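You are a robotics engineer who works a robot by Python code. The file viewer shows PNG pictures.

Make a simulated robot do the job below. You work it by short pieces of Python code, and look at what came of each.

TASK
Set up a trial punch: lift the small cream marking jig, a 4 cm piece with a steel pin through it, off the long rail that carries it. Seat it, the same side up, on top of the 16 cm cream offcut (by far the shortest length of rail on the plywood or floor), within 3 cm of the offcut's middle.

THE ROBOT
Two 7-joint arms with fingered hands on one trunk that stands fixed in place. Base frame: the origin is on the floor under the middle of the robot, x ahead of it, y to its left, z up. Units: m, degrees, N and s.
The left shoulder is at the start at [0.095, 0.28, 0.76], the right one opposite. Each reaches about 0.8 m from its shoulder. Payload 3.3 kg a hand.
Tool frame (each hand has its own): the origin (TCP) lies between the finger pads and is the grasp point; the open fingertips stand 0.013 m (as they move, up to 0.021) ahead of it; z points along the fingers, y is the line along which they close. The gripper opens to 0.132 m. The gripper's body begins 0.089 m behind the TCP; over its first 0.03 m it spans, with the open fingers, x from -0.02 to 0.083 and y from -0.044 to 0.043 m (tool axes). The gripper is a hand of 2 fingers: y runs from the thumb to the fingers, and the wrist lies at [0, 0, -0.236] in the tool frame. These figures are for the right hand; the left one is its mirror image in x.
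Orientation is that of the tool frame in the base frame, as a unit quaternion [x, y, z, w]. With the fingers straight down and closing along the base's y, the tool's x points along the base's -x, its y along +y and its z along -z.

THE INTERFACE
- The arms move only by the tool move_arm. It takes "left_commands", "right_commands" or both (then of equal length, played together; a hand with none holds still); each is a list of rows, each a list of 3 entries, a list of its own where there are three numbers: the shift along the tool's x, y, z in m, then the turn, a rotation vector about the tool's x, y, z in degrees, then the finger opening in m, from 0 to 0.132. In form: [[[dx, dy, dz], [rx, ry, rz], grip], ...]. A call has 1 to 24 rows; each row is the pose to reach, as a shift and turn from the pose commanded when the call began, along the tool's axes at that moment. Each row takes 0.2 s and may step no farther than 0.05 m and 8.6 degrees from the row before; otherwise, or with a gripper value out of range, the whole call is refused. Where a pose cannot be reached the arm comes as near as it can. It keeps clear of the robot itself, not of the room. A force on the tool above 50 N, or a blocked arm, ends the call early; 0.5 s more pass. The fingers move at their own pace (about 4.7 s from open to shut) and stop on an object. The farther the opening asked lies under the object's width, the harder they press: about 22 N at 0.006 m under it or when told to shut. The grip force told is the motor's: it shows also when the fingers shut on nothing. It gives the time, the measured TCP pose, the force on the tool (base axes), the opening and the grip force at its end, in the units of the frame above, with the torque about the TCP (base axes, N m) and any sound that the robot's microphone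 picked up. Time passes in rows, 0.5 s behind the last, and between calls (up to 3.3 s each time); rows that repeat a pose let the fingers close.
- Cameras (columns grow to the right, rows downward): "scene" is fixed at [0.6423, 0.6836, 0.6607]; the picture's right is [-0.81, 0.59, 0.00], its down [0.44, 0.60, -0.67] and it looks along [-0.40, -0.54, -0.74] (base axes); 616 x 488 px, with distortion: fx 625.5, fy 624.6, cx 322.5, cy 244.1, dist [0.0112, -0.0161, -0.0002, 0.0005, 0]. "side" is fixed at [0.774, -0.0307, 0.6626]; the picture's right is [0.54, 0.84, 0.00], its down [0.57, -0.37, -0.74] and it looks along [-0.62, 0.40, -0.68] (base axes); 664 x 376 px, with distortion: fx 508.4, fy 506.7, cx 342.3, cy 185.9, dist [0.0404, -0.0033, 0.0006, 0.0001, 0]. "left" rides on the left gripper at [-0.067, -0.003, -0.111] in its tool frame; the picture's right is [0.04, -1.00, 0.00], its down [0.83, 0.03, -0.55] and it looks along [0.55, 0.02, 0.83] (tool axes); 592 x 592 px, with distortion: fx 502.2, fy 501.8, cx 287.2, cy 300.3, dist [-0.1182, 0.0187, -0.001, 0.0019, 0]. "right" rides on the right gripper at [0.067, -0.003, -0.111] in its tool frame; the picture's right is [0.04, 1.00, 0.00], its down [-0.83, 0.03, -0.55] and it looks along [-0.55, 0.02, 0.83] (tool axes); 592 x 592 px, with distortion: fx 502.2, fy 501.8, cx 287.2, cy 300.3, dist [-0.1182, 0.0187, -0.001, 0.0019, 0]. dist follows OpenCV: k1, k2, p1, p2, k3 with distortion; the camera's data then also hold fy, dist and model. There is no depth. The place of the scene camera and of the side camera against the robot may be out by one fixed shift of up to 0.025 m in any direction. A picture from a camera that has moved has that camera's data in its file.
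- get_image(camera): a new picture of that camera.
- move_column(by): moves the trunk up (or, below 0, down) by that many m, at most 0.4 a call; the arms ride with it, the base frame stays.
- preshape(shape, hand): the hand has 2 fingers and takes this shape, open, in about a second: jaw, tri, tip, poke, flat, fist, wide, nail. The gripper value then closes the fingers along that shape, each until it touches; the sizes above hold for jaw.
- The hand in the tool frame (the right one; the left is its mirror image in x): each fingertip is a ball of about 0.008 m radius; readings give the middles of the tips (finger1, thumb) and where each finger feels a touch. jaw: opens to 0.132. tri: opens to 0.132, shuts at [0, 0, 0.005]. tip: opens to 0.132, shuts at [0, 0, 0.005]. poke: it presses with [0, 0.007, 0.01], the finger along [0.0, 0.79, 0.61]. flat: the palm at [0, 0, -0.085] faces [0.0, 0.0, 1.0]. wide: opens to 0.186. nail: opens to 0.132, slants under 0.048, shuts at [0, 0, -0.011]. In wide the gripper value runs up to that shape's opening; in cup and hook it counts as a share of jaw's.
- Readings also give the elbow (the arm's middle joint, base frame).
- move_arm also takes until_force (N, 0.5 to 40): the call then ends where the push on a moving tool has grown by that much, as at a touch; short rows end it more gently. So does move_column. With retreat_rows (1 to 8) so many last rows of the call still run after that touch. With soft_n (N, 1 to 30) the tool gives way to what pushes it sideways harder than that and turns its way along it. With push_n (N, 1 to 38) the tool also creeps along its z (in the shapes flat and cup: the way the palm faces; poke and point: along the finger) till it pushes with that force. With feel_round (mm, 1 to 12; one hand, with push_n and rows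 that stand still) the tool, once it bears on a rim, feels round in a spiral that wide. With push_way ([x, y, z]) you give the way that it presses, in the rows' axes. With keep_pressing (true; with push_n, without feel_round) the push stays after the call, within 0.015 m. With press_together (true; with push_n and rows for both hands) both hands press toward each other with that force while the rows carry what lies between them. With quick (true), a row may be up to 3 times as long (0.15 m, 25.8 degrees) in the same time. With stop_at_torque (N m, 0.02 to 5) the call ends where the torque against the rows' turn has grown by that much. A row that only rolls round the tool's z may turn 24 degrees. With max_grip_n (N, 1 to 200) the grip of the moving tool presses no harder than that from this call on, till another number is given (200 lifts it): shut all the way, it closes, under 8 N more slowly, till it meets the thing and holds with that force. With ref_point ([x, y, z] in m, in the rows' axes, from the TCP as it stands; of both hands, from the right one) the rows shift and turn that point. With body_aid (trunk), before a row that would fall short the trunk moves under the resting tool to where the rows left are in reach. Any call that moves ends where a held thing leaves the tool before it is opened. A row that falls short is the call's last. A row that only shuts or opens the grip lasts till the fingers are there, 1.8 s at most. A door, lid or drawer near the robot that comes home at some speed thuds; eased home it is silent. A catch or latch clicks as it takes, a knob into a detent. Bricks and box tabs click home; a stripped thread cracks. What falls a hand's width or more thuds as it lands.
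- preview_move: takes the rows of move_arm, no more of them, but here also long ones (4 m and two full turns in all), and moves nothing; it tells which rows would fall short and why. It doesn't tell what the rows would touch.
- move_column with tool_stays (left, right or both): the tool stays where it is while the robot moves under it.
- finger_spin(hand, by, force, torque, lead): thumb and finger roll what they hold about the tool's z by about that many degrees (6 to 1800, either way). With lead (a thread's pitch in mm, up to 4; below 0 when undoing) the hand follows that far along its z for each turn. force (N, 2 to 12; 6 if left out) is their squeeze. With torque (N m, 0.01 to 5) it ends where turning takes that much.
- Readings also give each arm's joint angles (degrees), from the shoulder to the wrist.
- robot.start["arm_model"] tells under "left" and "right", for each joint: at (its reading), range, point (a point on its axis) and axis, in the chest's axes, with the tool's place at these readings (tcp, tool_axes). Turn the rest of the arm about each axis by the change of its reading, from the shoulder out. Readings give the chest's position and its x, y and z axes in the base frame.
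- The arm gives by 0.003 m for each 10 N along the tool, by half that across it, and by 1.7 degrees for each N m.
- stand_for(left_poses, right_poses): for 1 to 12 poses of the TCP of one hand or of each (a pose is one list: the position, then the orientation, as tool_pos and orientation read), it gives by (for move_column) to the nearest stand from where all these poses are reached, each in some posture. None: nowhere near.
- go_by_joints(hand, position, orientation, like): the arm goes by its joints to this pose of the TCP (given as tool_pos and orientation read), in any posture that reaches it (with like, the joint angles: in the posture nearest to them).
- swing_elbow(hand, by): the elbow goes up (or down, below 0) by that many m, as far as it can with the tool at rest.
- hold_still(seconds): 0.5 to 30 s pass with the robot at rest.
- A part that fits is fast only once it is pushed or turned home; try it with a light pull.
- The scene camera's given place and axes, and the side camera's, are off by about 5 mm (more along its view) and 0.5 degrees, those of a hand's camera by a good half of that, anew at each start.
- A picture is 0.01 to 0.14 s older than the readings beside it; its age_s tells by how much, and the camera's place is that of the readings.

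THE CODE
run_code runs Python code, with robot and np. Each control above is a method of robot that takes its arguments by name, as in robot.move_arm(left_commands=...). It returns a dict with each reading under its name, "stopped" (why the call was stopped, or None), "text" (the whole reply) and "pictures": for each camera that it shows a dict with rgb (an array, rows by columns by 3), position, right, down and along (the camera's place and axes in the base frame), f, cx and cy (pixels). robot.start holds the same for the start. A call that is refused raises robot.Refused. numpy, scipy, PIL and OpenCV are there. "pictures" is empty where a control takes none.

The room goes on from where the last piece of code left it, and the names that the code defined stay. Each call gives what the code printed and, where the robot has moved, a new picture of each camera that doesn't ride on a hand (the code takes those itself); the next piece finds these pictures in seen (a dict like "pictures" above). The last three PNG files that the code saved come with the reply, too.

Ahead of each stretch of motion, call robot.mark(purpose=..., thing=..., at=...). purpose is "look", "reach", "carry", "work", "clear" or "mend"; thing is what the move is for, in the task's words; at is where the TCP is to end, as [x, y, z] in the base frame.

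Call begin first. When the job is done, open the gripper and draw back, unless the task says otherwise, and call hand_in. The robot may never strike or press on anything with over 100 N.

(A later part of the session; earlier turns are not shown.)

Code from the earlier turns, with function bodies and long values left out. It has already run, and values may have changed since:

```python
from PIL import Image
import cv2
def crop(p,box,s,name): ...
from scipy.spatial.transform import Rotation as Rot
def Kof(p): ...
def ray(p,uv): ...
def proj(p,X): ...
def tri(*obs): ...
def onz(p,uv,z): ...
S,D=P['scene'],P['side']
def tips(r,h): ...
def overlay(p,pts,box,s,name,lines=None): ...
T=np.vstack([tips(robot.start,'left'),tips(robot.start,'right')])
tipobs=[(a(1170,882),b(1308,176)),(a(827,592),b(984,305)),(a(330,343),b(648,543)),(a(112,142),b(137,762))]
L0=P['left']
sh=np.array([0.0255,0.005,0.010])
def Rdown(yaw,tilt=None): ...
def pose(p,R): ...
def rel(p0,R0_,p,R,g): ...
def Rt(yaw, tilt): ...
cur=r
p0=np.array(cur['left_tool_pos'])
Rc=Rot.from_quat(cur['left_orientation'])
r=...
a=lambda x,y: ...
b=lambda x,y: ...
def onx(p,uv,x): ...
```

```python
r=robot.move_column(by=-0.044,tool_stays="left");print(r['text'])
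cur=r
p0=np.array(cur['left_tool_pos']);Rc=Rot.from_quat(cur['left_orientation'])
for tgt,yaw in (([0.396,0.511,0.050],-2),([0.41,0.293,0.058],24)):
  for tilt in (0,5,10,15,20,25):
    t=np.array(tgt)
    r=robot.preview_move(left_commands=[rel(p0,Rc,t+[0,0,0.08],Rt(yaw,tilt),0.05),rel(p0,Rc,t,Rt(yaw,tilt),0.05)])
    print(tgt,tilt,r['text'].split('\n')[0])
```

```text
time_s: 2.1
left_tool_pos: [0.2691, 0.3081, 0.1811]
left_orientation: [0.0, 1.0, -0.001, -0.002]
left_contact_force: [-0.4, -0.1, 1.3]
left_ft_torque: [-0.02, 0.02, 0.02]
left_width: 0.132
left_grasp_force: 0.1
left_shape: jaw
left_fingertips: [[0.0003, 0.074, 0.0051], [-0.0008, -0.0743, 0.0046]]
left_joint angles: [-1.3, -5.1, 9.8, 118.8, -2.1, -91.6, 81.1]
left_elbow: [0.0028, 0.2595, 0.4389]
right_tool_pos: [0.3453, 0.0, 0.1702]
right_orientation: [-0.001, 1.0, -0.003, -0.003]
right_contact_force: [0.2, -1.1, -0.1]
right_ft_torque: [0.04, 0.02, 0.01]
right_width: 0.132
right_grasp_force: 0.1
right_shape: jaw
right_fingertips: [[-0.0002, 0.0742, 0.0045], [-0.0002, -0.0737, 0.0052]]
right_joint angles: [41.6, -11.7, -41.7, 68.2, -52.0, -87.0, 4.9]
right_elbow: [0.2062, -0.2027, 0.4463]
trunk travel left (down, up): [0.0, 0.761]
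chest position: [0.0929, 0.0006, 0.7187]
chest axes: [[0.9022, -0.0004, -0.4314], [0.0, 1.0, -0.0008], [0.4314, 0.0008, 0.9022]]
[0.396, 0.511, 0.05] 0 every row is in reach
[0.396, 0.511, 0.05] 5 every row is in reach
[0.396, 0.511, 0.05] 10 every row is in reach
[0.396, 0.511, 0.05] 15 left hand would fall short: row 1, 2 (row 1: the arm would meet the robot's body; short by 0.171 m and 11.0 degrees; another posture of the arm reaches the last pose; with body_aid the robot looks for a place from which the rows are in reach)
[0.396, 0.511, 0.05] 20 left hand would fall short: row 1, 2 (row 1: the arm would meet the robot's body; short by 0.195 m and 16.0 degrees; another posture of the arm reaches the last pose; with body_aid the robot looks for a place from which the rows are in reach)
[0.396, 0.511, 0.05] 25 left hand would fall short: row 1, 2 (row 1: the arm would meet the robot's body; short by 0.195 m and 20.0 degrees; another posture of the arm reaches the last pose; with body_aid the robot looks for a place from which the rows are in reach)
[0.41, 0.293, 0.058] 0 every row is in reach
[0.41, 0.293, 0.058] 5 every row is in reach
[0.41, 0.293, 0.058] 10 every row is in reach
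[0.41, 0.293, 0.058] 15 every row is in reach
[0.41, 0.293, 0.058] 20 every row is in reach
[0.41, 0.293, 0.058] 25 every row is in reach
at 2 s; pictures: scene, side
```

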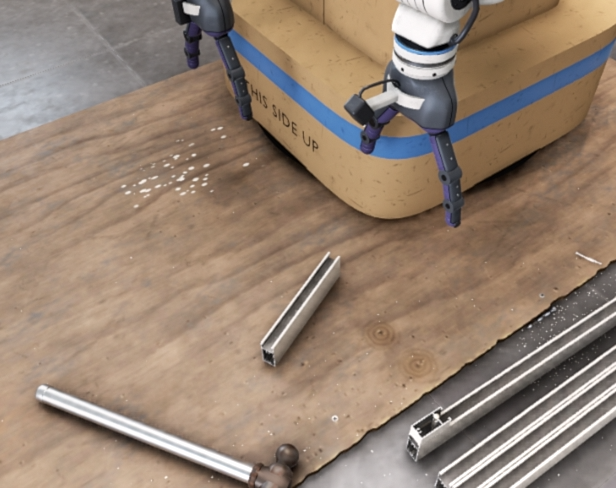

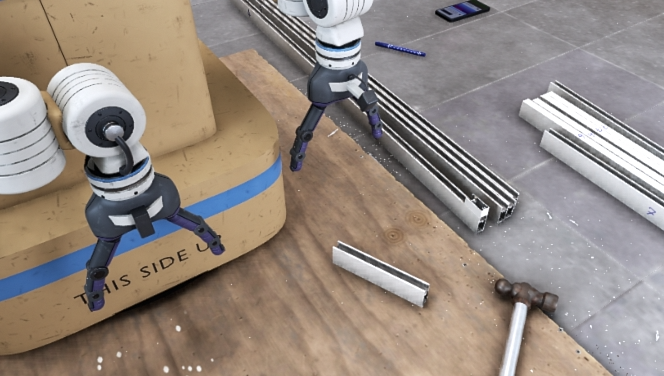

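```python
cmd={'p':p0.copy(),'R':Rc}
from scipy.spatial.transform import Slerp
def smooth(s): return s*s*(3-2*s)
def rows_for(poses):
    return [rel(cmd['p'],cmd['R'],p,R,g) for p,R,g in poses]
def show(r):
    for k in ('stopped','time_s','left_tool_pos','left_orientation','left_contact_force','left_ft_torque','left_width','left_grasp_force','left_fingertips','left_joint angles','chest position'):
        print(k,r.get(k))
    known=('time_s','left_tool','left_ori','left_contact','left_ft','left_width','left_grasp','left_shape','left_fingertips','left_joint','left_elbow','right_','trunk','chest')
    for l in r['text'].split('\n'):
        if not l.startswith(known): print('>>',l)
def run(poses,**kw):
    global cur
    r=robot.move_arm(left_commands=rows_for(poses),**kw);cur=r
    cmd['p']=np.array(poses[-1][0],float);cmd['R']=poses[-1][1]
    show(r);return r
pre=np.array([0.396,0.511,0.105]);N=14
poses=[]
for i in range(1,N+1):
    s=smooth(i/N); s2=smooth(np.clip((i/N-0.3)/0.7,0,1))
    p=cmd['p']+(pre-cmd['p'])*np.array([s,s,s**1.5])
    R=Slerp([0,1],Rot.concatenate([cmd['R'],Rt(-2.5,8)]))(s2)
    poses.append((p,R,0.04))
pv=robot.preview_move(left_commands=rows_for(poses));print(pv['text'])
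if 'every row is in reach' in pv['text']:
    robot.mark(purpose="reach",thing="marking jig",at=[0.396,0.511,0.053])
    r=run(poses)
    print(r['pictures'].keys())
    L1=robot.get_image(camera='left')['pictures']['left'];crop(L1,(0,0,592,592),2,'a.png')
    print({a:b for a,b in L1.items() if a!='rgb'})
```

```text
every row is in reach
left fingertips at the last pose, as now bent (base frame): [[0.4, 0.585, 0.101], [0.393, 0.436, 0.1]]
stopped stopped in row 5 (left hand): the arm was blocked (arm near the robot's body); the commanded pose is now the measured one
time_s 3.9
left_tool_pos [0.2824, 0.3302, 0.1772]
left_orientation [0.0, 1.0, -0.001, -0.002]
left_contact_force [-0.8, -0.9, -0.7]
left_ft_torque [0.0, 0.0, 0.03]
left_width 0.0595
left_grasp_force 0.0
left_fingertips [[0.0004, 0.0331, 0.0056], [-0.0008, -0.0428, 0.0047]]
left_joint angles [2.6, -4.0, 10.4, 115.5, 10.8, -92.3, 68.1]
chest position [0.0931, 0.0006, 0.7183]
>> left joints allow a turn about the tool's z of: [0.0, -140.0]
>> stops so far: 1
>> stopped in row 5 (left hand): the arm was blocked (arm near the robot's body); the commanded pose is now the measured one
dict_keys([])
{'position': array([0.3493, 0.3279, 0.2882]), 'right': array([-0.0418, -0.9992,  0.0028]), 'down': array([-0.8304,  0.0363,  0.5559]), 'along': array([-0.5556,  0.0209, -0.8312]), 'f': 502.2, 'cx': 287.2, 'cy': 300.3, 'fy': 501.8, 'dist': array([-0.1182,  0.0187, -0.001 ,  0.0019,  0.    ]), 'model': 'radial', 'age_s': 0.07}
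at 4 s; pictures: scene, side, a.png
```

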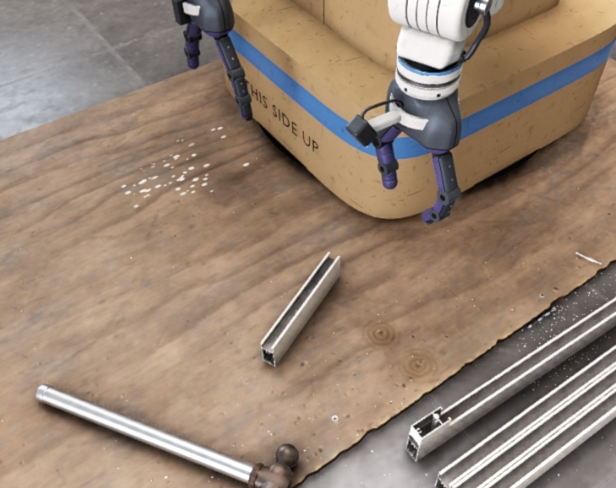

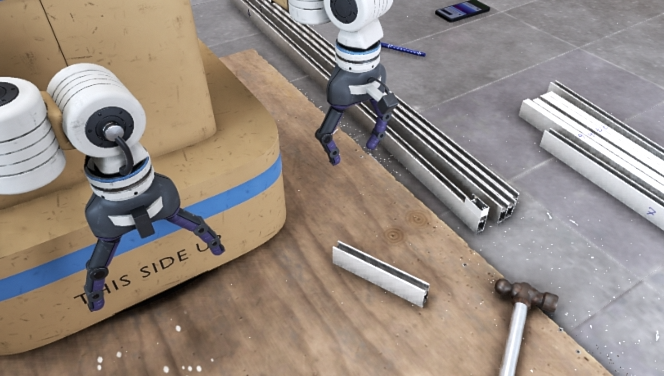

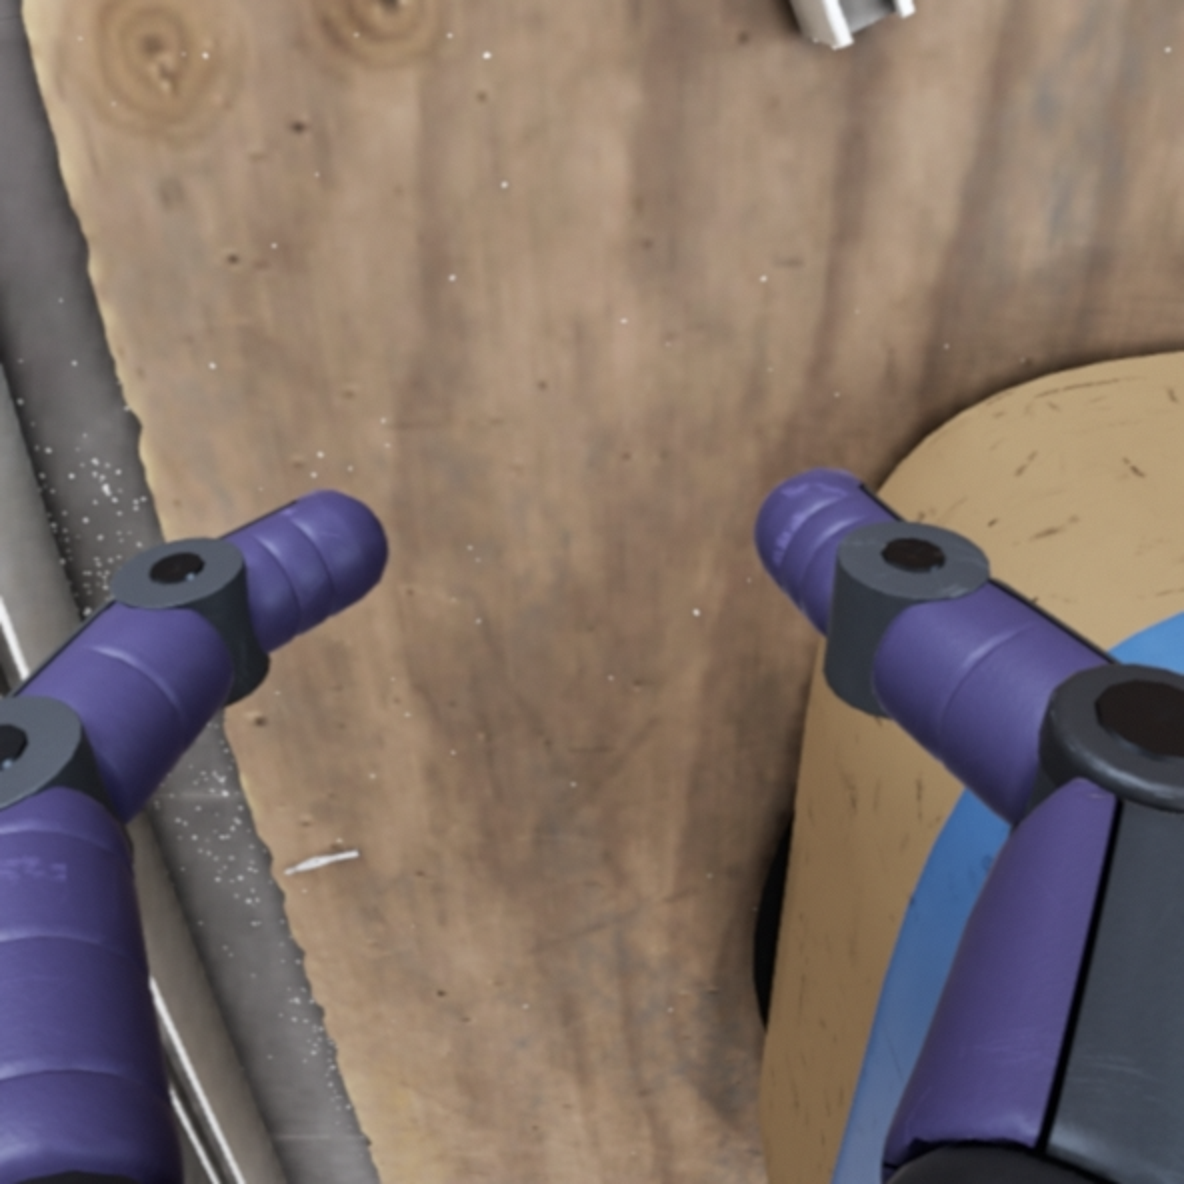

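```python
print(cur['text'])
def sync():
    cmd['p']=np.array(cur['left_tool_pos']);cmd['R']=Rot.from_quat(cur['left_orientation'])
sync()
def path(tilt,ex,ey,N=12,g=0.04):
    poses=[]
    for i in range(1,N+1):
        s=smooth(i/N); s2=smooth(np.clip((i/N-0.4)/0.6,0,1))
        p=cmd['p']+(pre-cmd['p'])*np.array([1-(1-s)**ex,s**ey,s**1.5])
        poses.append((p,Slerp([0,1],Rot.concatenate([cmd['R'],Rt(-2.5,tilt)]))(s2),g))
    return poses
for ex,ey in ((1,1),(2,1),(2,1.5),(3,2)):
    print(ex,ey,robot.preview_move(left_commands=rows_for(path(8,ex,ey)))['text'].split('\n')[0])
for d in ([0,0.05,0],[0.05,0,0],[0,0,-0.05],[0,0,0.05],[-0.03,0,0],[0,0.15,0]):
    print(d,robot.preview_move(left_commands=rows_for([(cmd['p']+d,cmd['R'],0.04)]))['text'].split('\n')[0])
```

```text
time_s: 3.9
left_tool_pos: [0.2824, 0.3302, 0.1772]
left_orientation: [0.0, 1.0, -0.001, -0.002]
left_contact_force: [-0.8, -0.9, -0.7]
left_ft_torque: [0.0, 0.0, 0.03]
left_width: 0.0595
left_grasp_force: 0.0
left_shape: jaw
left_fingertips: [[0.0004, 0.0331, 0.0056], [-0.0008, -0.0428, 0.0047]]
left_joint angles: [2.6, -4.0, 10.4, 115.5, 10.8, -92.3, 68.1]
left_elbow: [0.0204, 0.2646, 0.4294]
right_tool_pos: [0.3451, -0.0002, 0.1698]
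right_orientation: [-0.001, 1.0, -0.003, -0.003]
right_contact_force: [-0.6, -1.1, 0.6]
right_ft_torque: [0.01, -0.04, 0.01]
right_width: 0.132
right_grasp_force: 0.0
right_shape: jaw
right_fingertips: [[-0.0002, 0.0742, 0.0045], [-0.0002, -0.0737, 0.0052]]
right_joint angles: [41.5, -11.6, -41.7, 68.3, -52.1, -87.1, 5.0]
right_elbow: [0.2062, -0.2027, 0.4463]
left joints allow a turn about the tool's z of: [0.0, -140.0]
trunk travel left (down, up): [0.0, 0.761]
chest position: [0.0931, 0.0006, 0.7183]
chest axes: [[0.9018, -0.0004, -0.4321], [0.0, 1.0, -0.0009], [0.4321, 0.0008, 0.9018]]
stops so far: 1
stopped in row 5 (left hand): the arm was blocked (arm near the robot's body); the commanded pose is now the measured one
1 1 every row is in reach
2 1 every row is in reach
2 1.5 every row is in reach
3 2 every row is in reach
[0, 0.05, 0] every row is in reach
[0.05, 0, 0] every row is in reach
[0, 0, -0.05] left hand would fall short: row 1 (row 1: the arm would meet the robot's body; short by 0.02 m and 0.0 degrees; another posture of the arm reaches the last pose; with body_aid the robot looks for a place from which the rows are in reach)
[0, 0, 0.05] every row is in reach
[-0.03, 0, 0] every row is in reach
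[0, 0.15, 0] every row is in reach
at 4 s; pictures: scene, side
```

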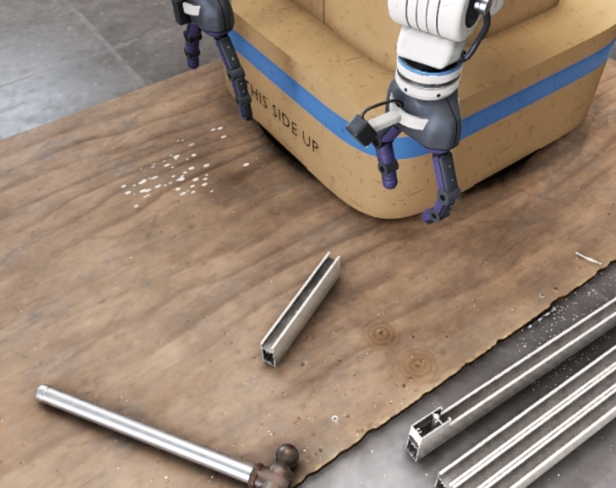

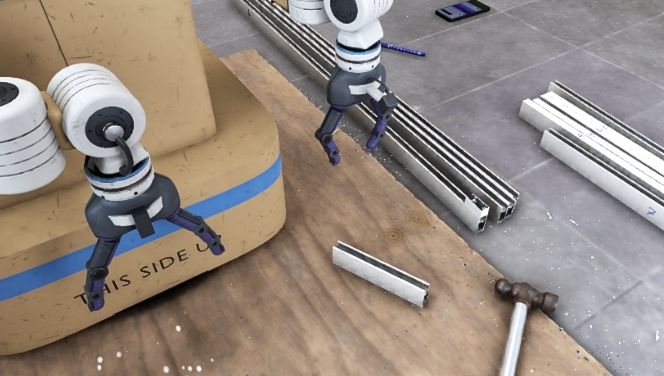

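```python
robot.mark(purpose="mend",thing="marking jig",at=[float(x) for x in cmd['p']])
r=robot.swing_elbow(hand="left",by=0.012);cur=r;print(r['text'])
```

```text
time_s: 4.6
left_tool_pos: [0.2825, 0.3301, 0.1772]
left_orientation: [0.0, 1.0, -0.001, -0.002]
left_contact_force: [-0.4, 0.0, 0.3]
left_ft_torque: [0.01, -0.01, -0.02]
left_width: 0.0398
left_grasp_force: 0.0
left_shape: jaw
left_fingertips: [[0.0005, 0.0268, 0.0042], [0.0003, -0.0292, 0.0051]]
left_joint angles: [2.6, -4.0, 10.4, 115.5, 10.8, -92.3, 68.1]
left_elbow: [0.0204, 0.2646, 0.4294]
right_tool_pos: [0.3452, -0.0002, 0.1698]
right_orientation: [0.0, 1.0, -0.003, -0.003]
right_contact_force: [-0.1, 0.3, 0.8]
right_ft_torque: [-0.02, 0.0, 0.02]
right_width: 0.132
right_grasp_force: 0.1
right_shape: jaw
right_fingertips: [[-0.0002, 0.0742, 0.0045], [-0.0002, -0.0737, 0.0052]]
right_joint angles: [41.5, -11.6, -41.7, 68.3, -52.1, -87.1, 5.0]
right_elbow: [0.2062, -0.2027, 0.4463]
trunk travel left (down, up): [0.0, 0.761]
chest position: [0.0931, 0.0006, 0.7183]
chest axes: [[0.9018, -0.0004, -0.4321], [0.0, 1.0, -0.0009], [0.4321, 0.0008, 0.9018]]
stops so far: 1
at 5 s; pictures: scene, side
```

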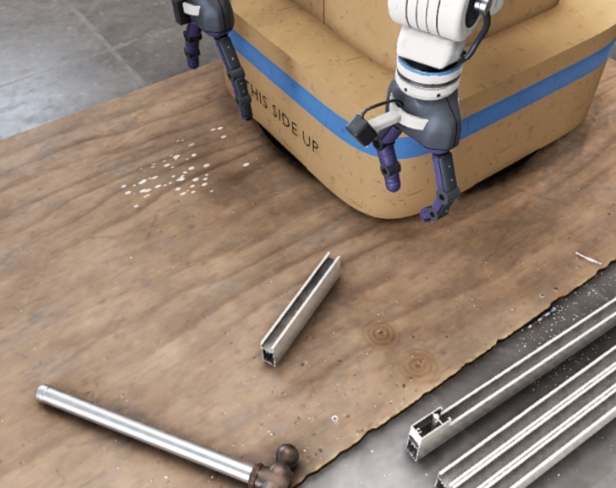

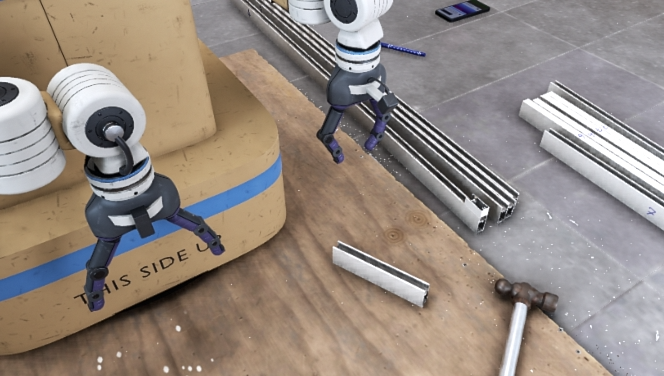

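```python
from scipy.optimize import least_squares
AM=robot.start['arm_model']['left']
def fk(q,r=None):
    r=r or cur
    Rr=np.eye(3);t=np.zeros(3);pts=[]
    for i in range(7):
        pt=np.array(AM['point'][i]);ax=np.array(AM['axis'][i]);ax=ax/np.linalg.norm(ax)
        pts.append(Rr@pt+t)
        Ri=Rot.from_rotvec(ax*np.radians(q[i]-AM['at'][i])).as_matrix()
        t=t+Rr@(pt-Ri@pt);Rr=Rr@Ri
    C=np.array(r['chest axes']).T;c=np.array(r['chest position'])
    return C@(Rr@np.array(AM['tcp'])+t)+c,Rot.from_matrix(C@Rr@np.array(AM['tool_axes']).T),np.array(pts)@C.T+c
q0=np.array(cur['left_joint angles']);p,R,pts=fk(q0);print(p,R.as_quat(),'\n',pts)
def ik(p,R,q_init,j5):
    def f(q):
        a,b,_=fk(q);return np.r_[(a-p)*1000,(R.inv()*b).as_rotvec(degrees=True)*3,(q[4]-j5)*1]
    return least_squares(f,q_init).x
for j5 in (-30,-20,-10,0,10,20):
    q=ik(pre,Rt(-2.5,8),q0,j5);print(j5,q.round(1),fk(q)[2][3])
    q2=ik(np.array([0.41,0.293,0.062]),Rt(24,8),q,j5);print('    offcut',q2.round(1),fk(q2)[2][3])
q=ik(pre,Rt(-2.5,8),q0,0)
for s in np.linspace(0,1,11):
    a,b,pts=fk(q0+(q-q0)*s);print(a,b.apply([0,0,1]),pts[3],pts[4])
```

```text
[0.2828 0.3298 0.177 ] [-0.0002  1.     -0.0003  0.0009] 
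 [[0.1087 0.2141 0.7094]
 [0.1087 0.2802 0.7094]
 [0.0748 0.2741 0.629 ]
 [0.0215 0.2649 0.4305]
 [0.2168 0.3035 0.4104]
 [0.2825 0.3298 0.4133]
 [0.2825 0.3298 0.3583]]
-30 [ 32.6  14.2  40.1  60.4 -30.  -66.4  74.4] [0.1649 0.369  0.4364]
    offcut [ 35.7  21.5 -33.   65.9 -30.  -54.4 172.4] [0.1813 0.3727 0.4415]
-20 [ 34.1  10.2  44.3  62.2 -20.  -69.   61.5] [0.1717 0.3513 0.4327]
    offcut [ 30.   15.  -20.2  67.5 -20.  -59.2 152.3] [0.1578 0.3462 0.4286]
-10 [ 35.9   7.3  47.1  63.3 -10.  -70.4  49.5] [0.1799 0.3377 0.4315]
    offcut [ 27.2   9.4 -12.4  68.4 -10.  -61.3 135.9] [0.1455 0.3216 0.4221]
0 [ 38.    5.1  49.3  63.7   0.  -70.8  38. ] [0.1897 0.3272 0.4322]
    offcut [ 26.    4.   -6.3  68.7   0.  -62.  120.6] [0.1399 0.2974 0.419 ]
10 [ 40.6   3.3  51.6  63.3  10.  -70.4  26.5] [0.2014 0.3191 0.4347]
    offcut [ 26.   -1.5  -0.4  68.4  10.  -61.3 105.2] [0.14   0.2723 0.4186]
20 [ 43.7   2.   54.5  62.2  20.  -69.   14.6] [0.2156 0.3134 0.4391]
    offcut [ 27.4  -7.6   6.9  67.5  20.  -59.2  88.8] [0.1466 0.2449 0.4215]
[0.2828 0.3298 0.177 ] [ 0.0018 -0.0005 -1.    ] [0.0215 0.2649 0.4305] [0.2168 0.3035 0.4104]
[0.296  0.3589 0.1656] [ 0.0046  0.0338 -0.9994] [0.0384 0.2714 0.4255] [0.2304 0.3219 0.4003]
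[0.3081 0.3868 0.1558] [ 0.0076  0.0602 -0.9982] [0.0556 0.2778 0.4217] [0.2432 0.3407 0.3917]
[0.3192 0.4129 0.1472] [ 0.0115  0.0784 -0.9969] [0.0728 0.2842 0.4191] [0.255  0.3595 0.3845]
[0.3295 0.4368 0.1397] [ 0.0172  0.0884 -0.9959] [0.0901 0.2906 0.4176] [0.2658 0.3779 0.3784]
[0.3392 0.4579 0.1328] [ 0.0256  0.0904 -0.9956] [0.1073 0.2969 0.4173] [0.2756 0.3956 0.3733]
[0.3488 0.4759 0.1264] [ 0.0375  0.0846 -0.9957] [0.1243 0.3031 0.4182] [0.2847 0.4122 0.369 ]
[0.3587 0.4904 0.1203] [ 0.0541  0.0715 -0.996 ] [0.1412 0.3093 0.4201] [0.2931 0.4274 0.3652]
[0.3695 0.5012 0.1146] [ 0.0761  0.0516 -0.9958] [0.1577 0.3153 0.4231] [0.3011 0.4408 0.3619]
[0.3818 0.5081 0.1094] [ 0.1043  0.0255 -0.9942] [0.1739 0.3213 0.4272] [0.3089 0.4523 0.3589]
[0.396 0.511 0.105] [ 0.139  -0.0061 -0.9903] [0.1897 0.3272 0.4322] [0.3169 0.4617 0.3564]
at 5 s; pictures: none, as the robot has not moved
```

```python
q=ik(pre,Rt(-2.5,8),q0,-10)
robot.mark(purpose="reach",thing="marking jig",at=[0.396,0.511,0.053])
try:
    r=robot.go_by_joints(hand="left",position=[float(x) for x in pre],orientation=[float(x) for x in Rt(-2.5,8).as_quat()],like=[float(x) for x in q]);cur=r;show(r)
    cmd['p']=pre.copy();cmd['R']=Rt(-2.5,8)
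    L2=robot.get_image(camera='left')['pictures']['left'];crop(L2,(0,0,592,592),2,'a.png')
    print({a:b for a,b in L2.items() if a!='rgb'},Rt(-2.5,8).as_quat())
except robot.Refused as e: print('refused',e)
```

```text
stopped None
time_s 6.5
left_tool_pos [0.3951, 0.5104, 0.1046]
left_orientation [0.022, 0.998, -0.004, 0.067]
left_contact_force [0.4, -0.2, -0.1]
left_ft_torque [0.03, -0.01, -0.02]
left_width 0.0395
left_grasp_force 0.1
left_fingertips [[-0.0002, 0.0281, 0.0045], [0.0003, -0.0292, 0.0051]]
left_joint angles [36.1, 7.1, 47.2, 63.3, -9.3, -70.5, 48.8]
chest position [0.0916, 0.0011, 0.7187]
>> stops so far: 1
{'position': array([0.4468, 0.5074, 0.2216]), 'right': array([-0.0817, -0.9967, -0.0022]), 'down': array([-0.8962,  0.0725,  0.4377]), 'along': array([-0.4361,  0.0378, -0.8992]), 'f': 502.2, 'cx': 287.2, 'cy': 300.3, 'fy': 501.8, 'dist': array([-0.1182,  0.0187, -0.001 ,  0.0019,  0.    ]), 'model': 'radial', 'age_s': 0.079} [ 0.0218  0.9973 -0.0015  0.0697]
at 7 s; pictures: scene, side, a.png
```

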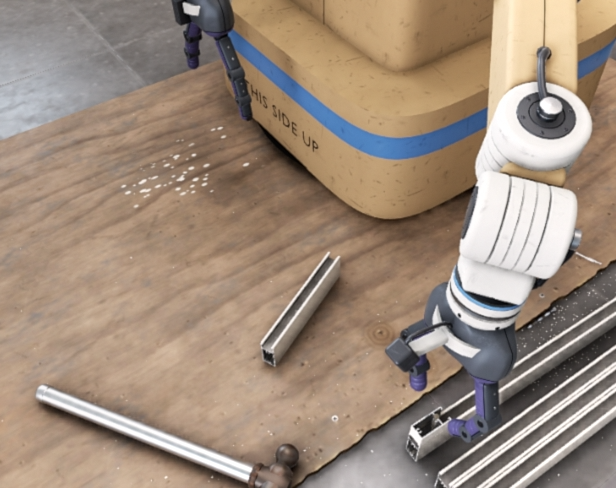

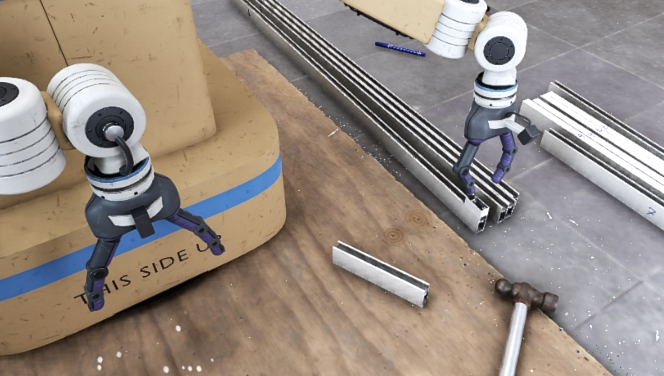

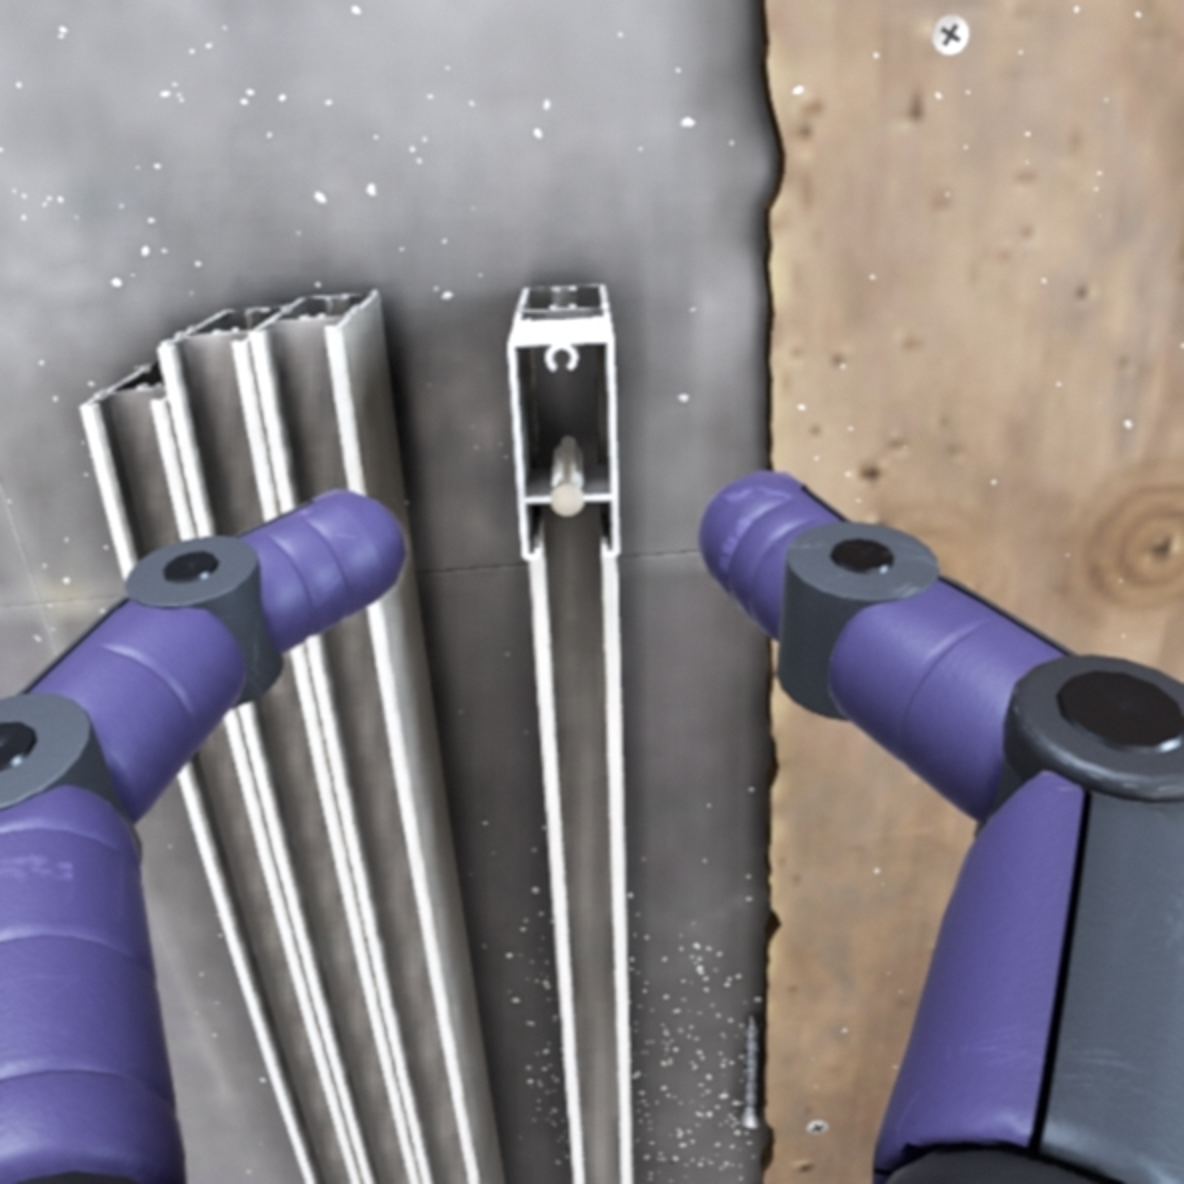

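```python
crop(L2,(230,130,340,290),7,'a.png')
T2=tips(cur,'left');print(T2)
overlay(L2,T2,(120,210,440,330),4,'b.png')
S2,D2=seen['scene'],seen['side']
def shifted(p,s): 
    q=dict(p);q['position']=np.array(p['position'])+s;return q
i1=overlay(shifted(S2,sh),T2,(390,360,510,470),6,'c.png');i2=overlay(shifted(D2,sh),T2,(440,140,540,250),6,'c.png')
im=Image.new('RGB',(i1.width+i2.width,i1.height));im.paste(i1,(0,0));im.paste(i2,(i1.width,0));im.save('c.png')
```

```text
[[0.3971 0.5384 0.1   ]
 [0.3942 0.4812 0.0997]]
at 7 s; pictures: a.png, b.png, c.png
```

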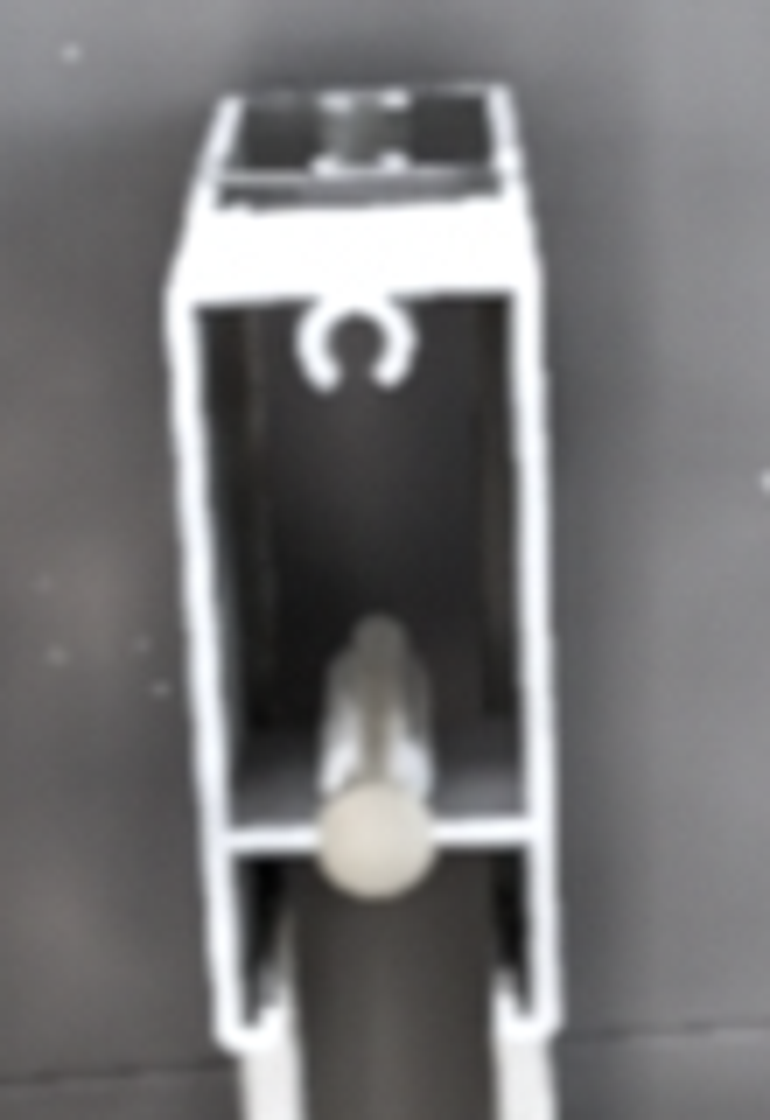

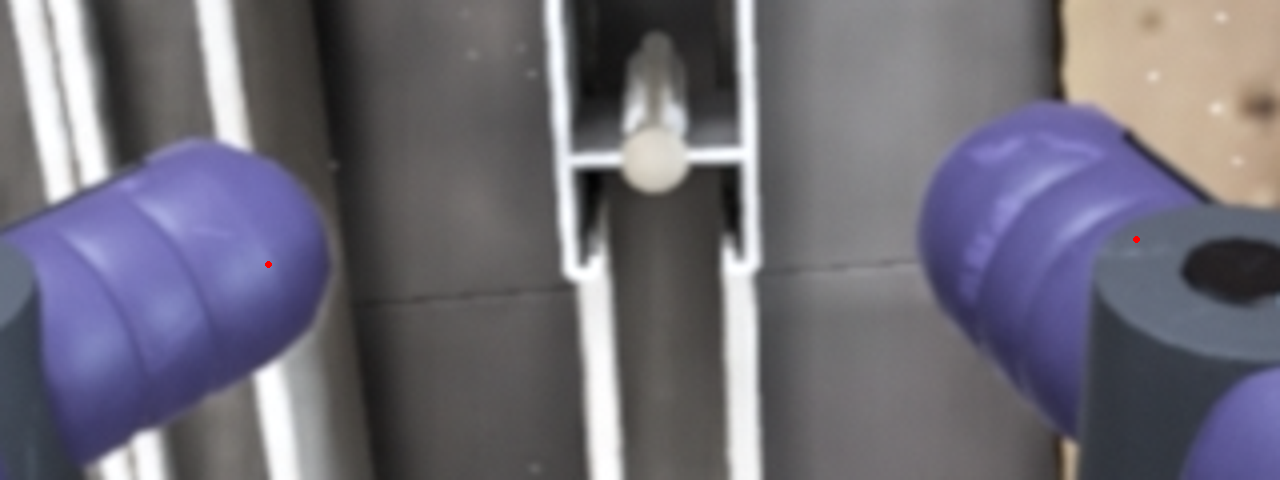

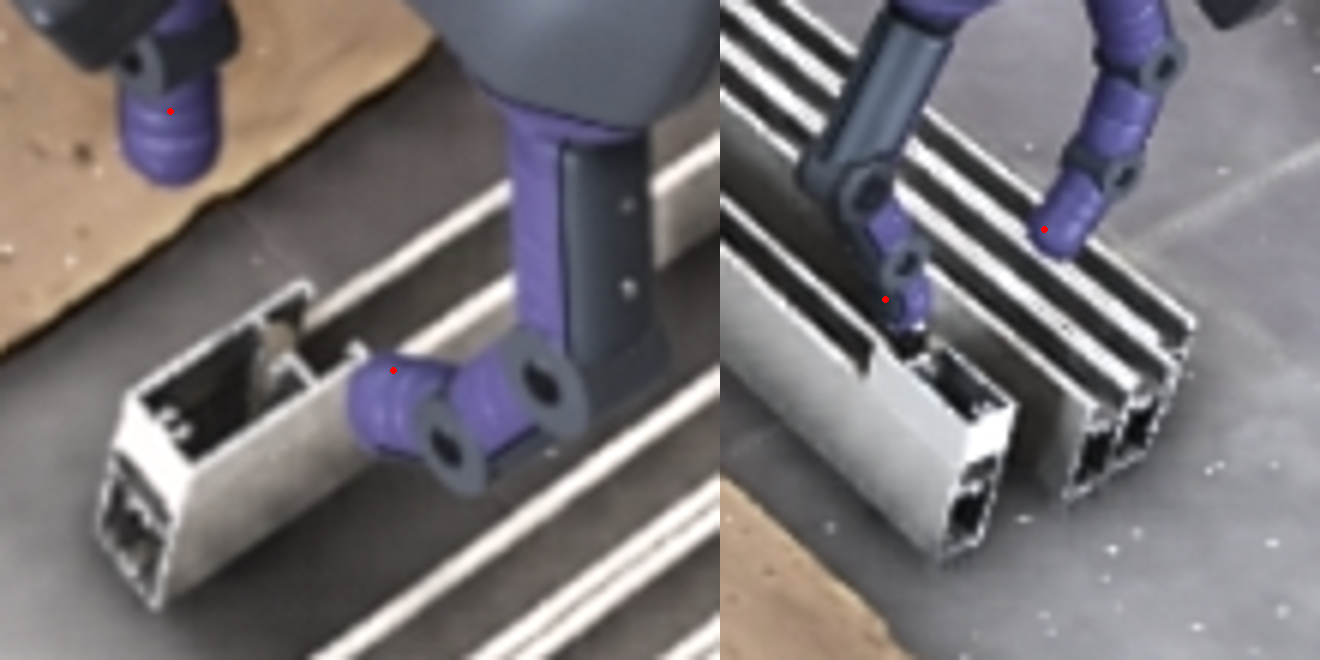

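```python
def ortho(p,z,x0,x1,y0,y1,res):
    xs=np.arange(x0,x1,res);ys=np.arange(y0,y1,res)
    X,Y=np.meshgrid(xs,ys);W=np.stack([X.ravel(),Y.ravel(),np.full(X.size,z)],1)
    c=(W-p['position'])@np.array([p['right'],p['down'],p['along']]).T
    x=c[:,0]/c[:,2];y=c[:,1]/c[:,2];r2=x*x+y*y;k1,k2,p1,p2,_=p['dist']
    f=1+k1*r2+k2*r2*r2
    u=p['f']*(x*f+2*p1*x*y+p2*(r2+2*x*x))+p['cx'];v=p['fy']*(y*f+p1*(r2+2*y*y)+2*p2*x*y)+p['cy']
    u[(r2>1.2)|(c[:,2]<0)]=-10
    return cv2.remap(p['rgb'],u.reshape(X.shape).astype('f4'),v.reshape(X.shape).astype('f4'),cv2.INTER_CUBIC)
box=(0.05,0.55,0.22,0.52)
ims=[ortho(p,0.009,*box,0.0007) for p in (shifted(S,sh),shifted(D2,sh),L0,L1,L2)]
ims.append(np.zeros_like(ims[0]))
Image.fromarray(np.vstack([np.hstack(ims[i:i+2]) for i in (0,2,4)])).save('a.png')
```

```text
at 7 s; pictures: a.png
```

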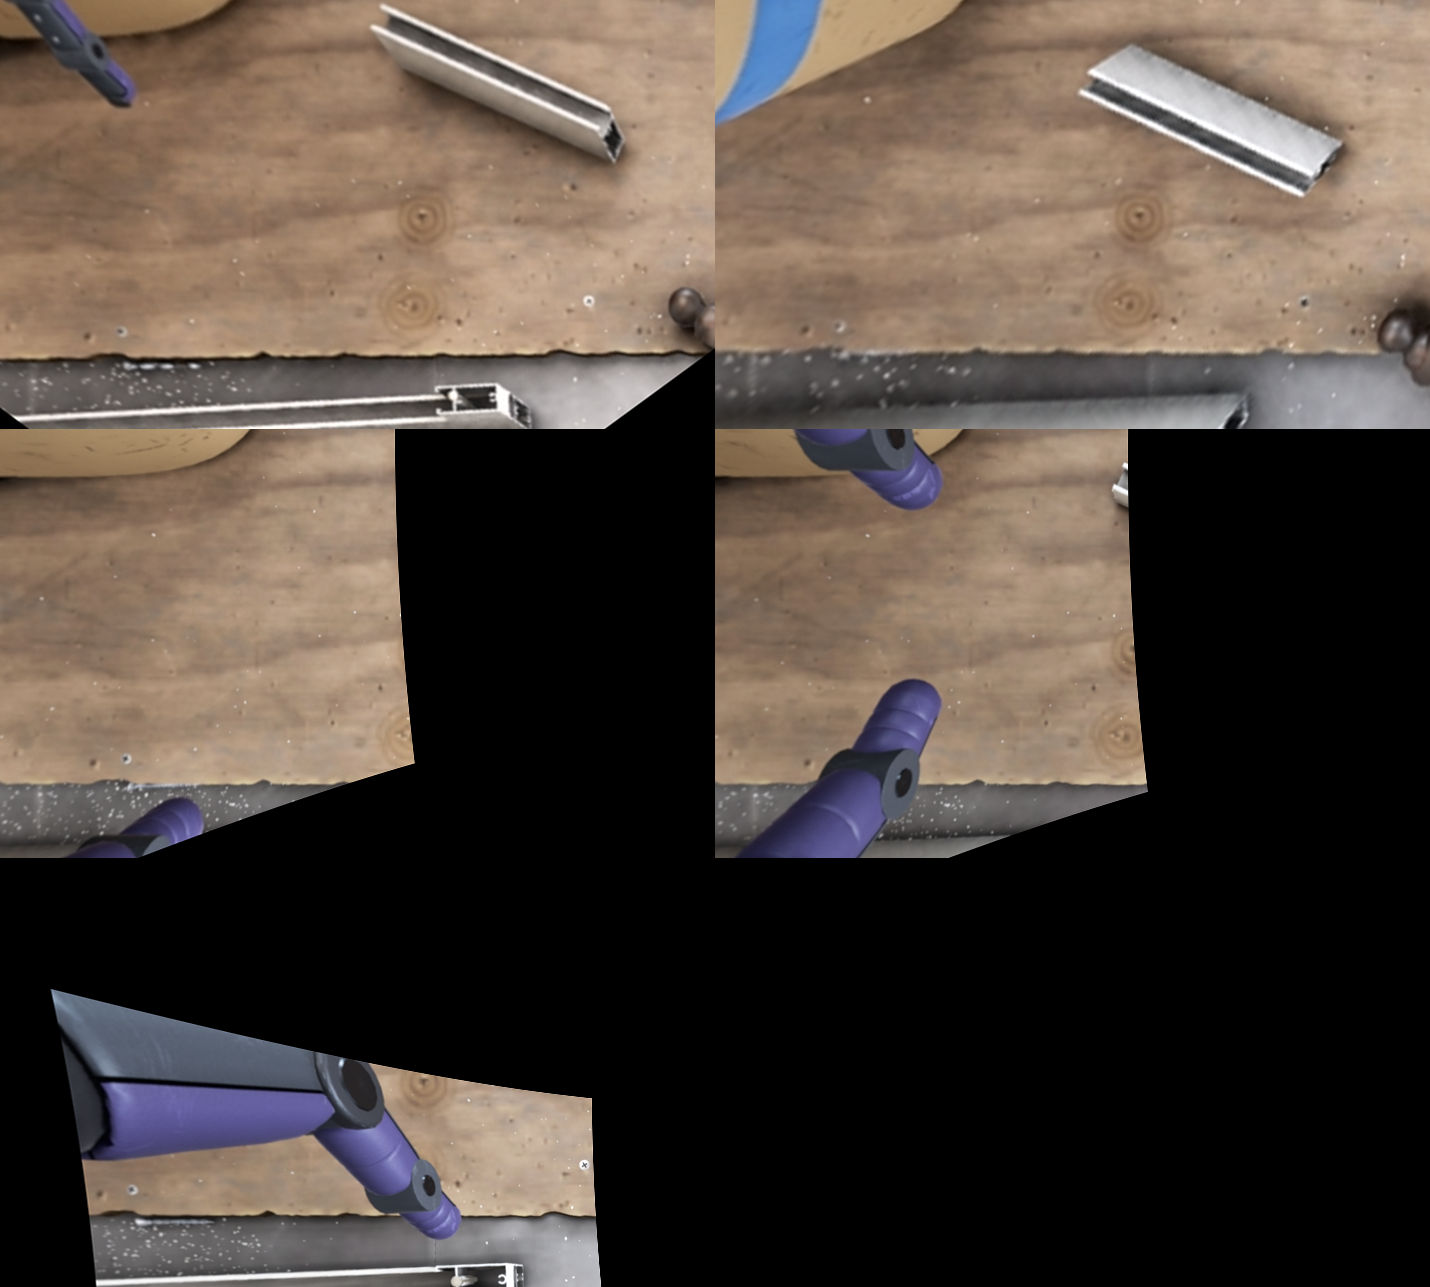

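```python
views={'S':shifted(S,sh),'D':shifted(D2,sh),'L0':L0,'L1':L1,'L2':L2}
res=0.0007
def hp(im):
    g=cv2.cvtColor(im,cv2.COLOR_RGB2GRAY).astype('f4');return cv2.GaussianBlur(g,(0,0),1.5)-cv2.GaussianBlur(g,(0,0),6)
O={k:hp(ortho(v,0.009,*box,res)) for k,v in views.items()}
def match(A,B,x,y,h=16,s=14):
    if min(x,y)<h+s or x+h+s>=A.shape[1] or y+h+s>=A.shape[0]: return None
    m=cv2.matchTemplate(B[y-h-s:y+h+s+1,x-h-s:x+h+s+1],A[y-h:y+h+1,x-h:x+h+1],cv2.TM_CCOEFF_NORMED)
    _,sc,_,(i,j)=cv2.minMaxLoc(m)
    if sc<0.7 or i in (0,2*s) or j in (0,2*s): return None
    dx=0.5*(m[j,i-1]-m[j,i+1])/(m[j,i-1]-2*m[j,i]+m[j,i+1]);dy=0.5*(m[j-1,i]-m[j+1,i])/(m[j-1,i]-2*m[j,i]+m[j+1,i])
    return x+i-s+dx,y+j-s+dy,sc
feats=[]  # (kind, {view:uv})
o2w=lambda x,y:np.array([box[0]+x*res,box[2]+y*res,0.009])
plypts=[(122,330),(100,330),(410,304),(422,217),(460,322),(517,268),(560,315),(380,260),(318,287),(238,262),(398,183),(352,184),(312,205),(310,82),(470,240),(480,305),(520,315),(175,322),(260,165),(150,103),(570,188),(640,275),(540,290)]
for x,y in plypts:
    ob={'S':proj(views['S'],o2w(x,y))[0]}
    for k in ('D','L0','L1','L2'):
        m=match(O['S'],O[k],x,y)
        if m: ob[k]=proj(views[k],o2w(m[0],m[1]))[0]
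    if len(ob)>1: feats.append(('ply',ob))
    print((x,y),list(ob))
ja=lambda x,y:(390+(x+.5)/8-.5,370+(y+.5)/8-.5)
jb=lambda x,y:(430+(x+.5)/8-.5,160+(y+.5)/8-.5)
jl=lambda x,y:(230+(x+.5)/7-.5,130+(y+.5)/7-.5)
oa=lambda x,y:(245+(x+.5)/7-.5,240+(y+.5)/7-.5)
ob_=lambda x,y:(320+(x+.5)/8-.5,230+(y+.5)/8-.5)
h2=lambda x,y:((x+.5)/2-.5,(y+.5)/2-.5)
feats+=[('jig f-',{'S':ja(178,447),'D':jb(412,415),'L2':jl(528,280)}),('jig f+',{'S':ja(252,548),'D':jb(470,378),'L2':jl(182,292)}),
('jig b-',{'S':ja(405,297),'D':jb(285,295),'L2':jl(548,1028)}),('jig b+',{'S':ja(487,395),'D':jb(345,272),'L2':jl(230,1040)}),
('pin',{'S':ja(372,368),'D':jb(365,295),'L2':jl(377,840)}),
('floor',{'S':ja(210,728),'D':jb(432,565),'L2':jl(230,98)}),('floor',{'S':ja(135,620),'D':jb(378,592),'L2':jl(503,88)}),
('oc r-',{'S':oa(588,85),'D':ob_(105,132),'L1':h2(912,12)}),('oc r+',{'S':oa(664,114),'D':ob_(148,86),'L1':h2(838,46)}),
('oc f-',{'S':oa(110,728),'D':ob_(838,494)}),('oc f+',{'S':oa(197,760),'D':ob_(878,436)})]
a4=lambda x,y:(160+(x+.5)/4-.5,0+(y+.5)/4-.5)
known=[]
for t,(u,v) in zip(T,tipobs): known+=[('S',t,u,1.0),('D',t,v,1.0)]
known+=[('S',T2[0],(390+394/6,360+400/6),1.0),('S',T2[1],(390+170/6,360+137/6),1.0),('D',T2[0],(440+(1055-720)/6,140+230/6),1.0),('D',T2[1],(440+(903-720)/6,140+298/6),1.0)]
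known+=[('L2',T2[0],(120+208/4,210+258/4),3.0),('L2',T2[1],(120+1040/4,210+228/4),3.0)]
def adj(p,x,hand):
    q=dict(p);M=np.array([p['right'],p['down'],p['along']]).T
    q['position']=np.array(p['position'])+(M@x[:3] if hand else x[:3])
    M2=M@Rot.from_rotvec(x[3:6]).as_matrix();q['right'],q['down'],q['along']=M2.T
    return q
def cams(x): return {k:adj(v,x[0:6] if k=='S' else x[6:12] if k=='D' else x[12:18],k[0]=='L') for k,v in views.items()}
def BA():
    X0=np.array([tri(*[(views[k],uv) for k,uv in ob.items()])[0] for _,ob in feats])
    def f(x):
        C=cams(x);X=x[19:].reshape(-1,3);out=[]
        for k in C:
            idx=[i for i,(_,ob) in enumerate(feats) if k in ob]
            if not idx: continue
            w=np.array([1/0.5 if feats[i][0]=='ply' else 1/0.8 for i in idx])*(0.6 if k[0]=='L' else 1)
            out+=list(((proj(C[k],X[idx])-np.array([feats[i][1][k] for i in idx]))*w[:,None]).ravel())
        for i,(kind,_) in enumerate(feats):
            if kind=='ply': out.append((X[i,2]-x[18])/0.0002)
            if kind=='floor': out.append((X[i,2]-0.0005)/0.001)
        for k,t,uv,s in known: out+=list((proj(C[k],t)[0]-uv)/s)
        out+=list((x[0:3]-x[6:9])/0.007)+list(x[0:3]/0.02)+list(x[3:6]/0.008)+list(x[9:12]/0.008)+list(x[12:15]/0.003)+list(x[15:18]/0.005)
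        return np.array(out)
    s=least_squares(f,np.r_[np.zeros(18),0.009,X0.ravel()],loss='soft_l1',x_scale=0.001,diff_step=None)
    return s
sol=BA();x=sol.x;print(np.sqrt(np.mean(sol.fun**2)),x[:19].reshape(-1))
for (k,_),X in zip(feats,x[19:].reshape(-1,3)):
    if k!='ply':print(k,X)
```

```text
(122, 330) ['S', 'D', 'L0', 'L2']
(100, 330) ['S', 'D', 'L0', 'L2']
(410, 304) ['S', 'D']
(422, 217) ['S', 'D']
(460, 322) ['S', 'D']
(517, 268) ['S', 'D', 'L2']
(560, 315) ['S', 'D', 'L2']
(380, 260) ['S', 'D', 'L0', 'L1']
(318, 287) ['S', 'D', 'L0', 'L1']
(238, 262) ['S', 'D', 'L0']
(398, 183) ['S', 'D']
(352, 184) ['S', 'D', 'L0', 'L1']
(312, 205) ['S', 'D', 'L0', 'L1']
(310, 82) ['S', 'D', 'L0', 'L1']
(470, 240) ['S', 'D']
(480, 305) ['S', 'D', 'L2']
(520, 315) ['S', 'D', 'L2']
(175, 322) ['S', 'D', 'L0', 'L2']
(260, 165) ['S', 'D', 'L0', 'L1']
(150, 103) ['S']
(570, 188) ['S']
(640, 275) ['S', 'D']
(540, 290) ['S', 'D', 'L2']
0.4961907035089211 [-0.0128 -0.0024 -0.0064 -0.003  -0.0116 -0.004  -0.0097  0.0018 -0.0026
 -0.0038  0.0025  0.0045  0.0045  0.0006 -0.0028 -0.0027  0.0015  0.0021
  0.009 ]
jig f- [0.4126 0.4997 0.0549]
jig f+ [0.4138 0.5161 0.0565]
jig b- [0.3739 0.5013 0.0559]
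jig b+ [0.3746 0.5179 0.0557]
pin [0.3881 0.509  0.0642]
floor [0.4144 0.5164 0.0005]
floor [0.4135 0.4995 0.0007]
oc r- [0.338  0.2505 0.0501]
oc r+ [0.3312 0.2655 0.0492]
oc f- [0.4844 0.3184 0.0482]
oc f+ [0.4772 0.3327 0.0488]
at 7 s; pictures: none, as the robot has not moved
```

```python
XC=sol.x[:18].copy()
def fixc(p,name):
    if name=='left': return adj(p,XC[12:18],True)
    return adj(shifted(p,sh),XC[0:6] if name=='scene' else XC[6:12],False)
def line(p1,R1,g,N,ease=True):
    sl=Slerp([0,1],Rot.concatenate([cmd['R'],R1]));out=[]
    for i in range(1,N+1):
        s=smooth(i/N) if ease else i/N
        out.append((cmd['p']+(np.array(p1)-cmd['p'])*s,sl(s),g))
    return out
G=np.array([0.3913,0.5096,0.0547])
poses=line(G,Rt(-2.5,8),0.030,7)
pv=robot.preview_move(left_commands=rows_for(poses));print(pv['text'])
if 'every row is in reach' in pv['text']:
    robot.mark(purpose="reach",thing="marking jig",at=[float(v) for v in G])
    run(poses)
    L3=robot.get_image(camera='left')['pictures']['left'];crop(L3,(140,130,440,400),4,'a.png')
    S3=robot.get_image(camera='scene')['pictures']['scene'];D3=robot.get_image(camera='side')['pictures']['side']
    T3=tips(cur,'left');print(T3,T3.mean(0))
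    overlay(fixc(S3,'scene'),T3,(390,370,510,488),8,'b.png');overlay(fixc(D3,'side'),T3,(430,160,540,250),8,'c.png')
```

```text
every row is in reach
left fingertips at the last pose, as now bent (base frame): [[0.393, 0.538, 0.049], [0.391, 0.481, 0.049]]
stopped None
time_s 9.0
left_tool_pos [0.3915, 0.5101, 0.0532]
left_orientation [0.022, 0.998, -0.004, 0.067]
left_contact_force [-0.3, -1.1, -0.2]
left_ft_torque [-0.01, -0.02, -0.01]
left_width 0.0296
left_grasp_force 0.0
left_fingertips [[0.0001, 0.0222, 0.0055], [-0.0005, -0.0231, 0.0058]]
left_joint angles [39.7, 11.9, 45.5, 42.7, -7.0, -55.8, 46.8]
chest position [0.0916, 0.0011, 0.7187]
>> left joints allow a turn about the tool's z of: [360.0, -250.0]
>> stops so far: 1
[[0.3931 0.5322 0.0476]
 [0.3917 0.4869 0.0476]] [0.3924 0.5096 0.0476]
at 9 s; pictures: scene, side, a.png, b.png, c.png
```

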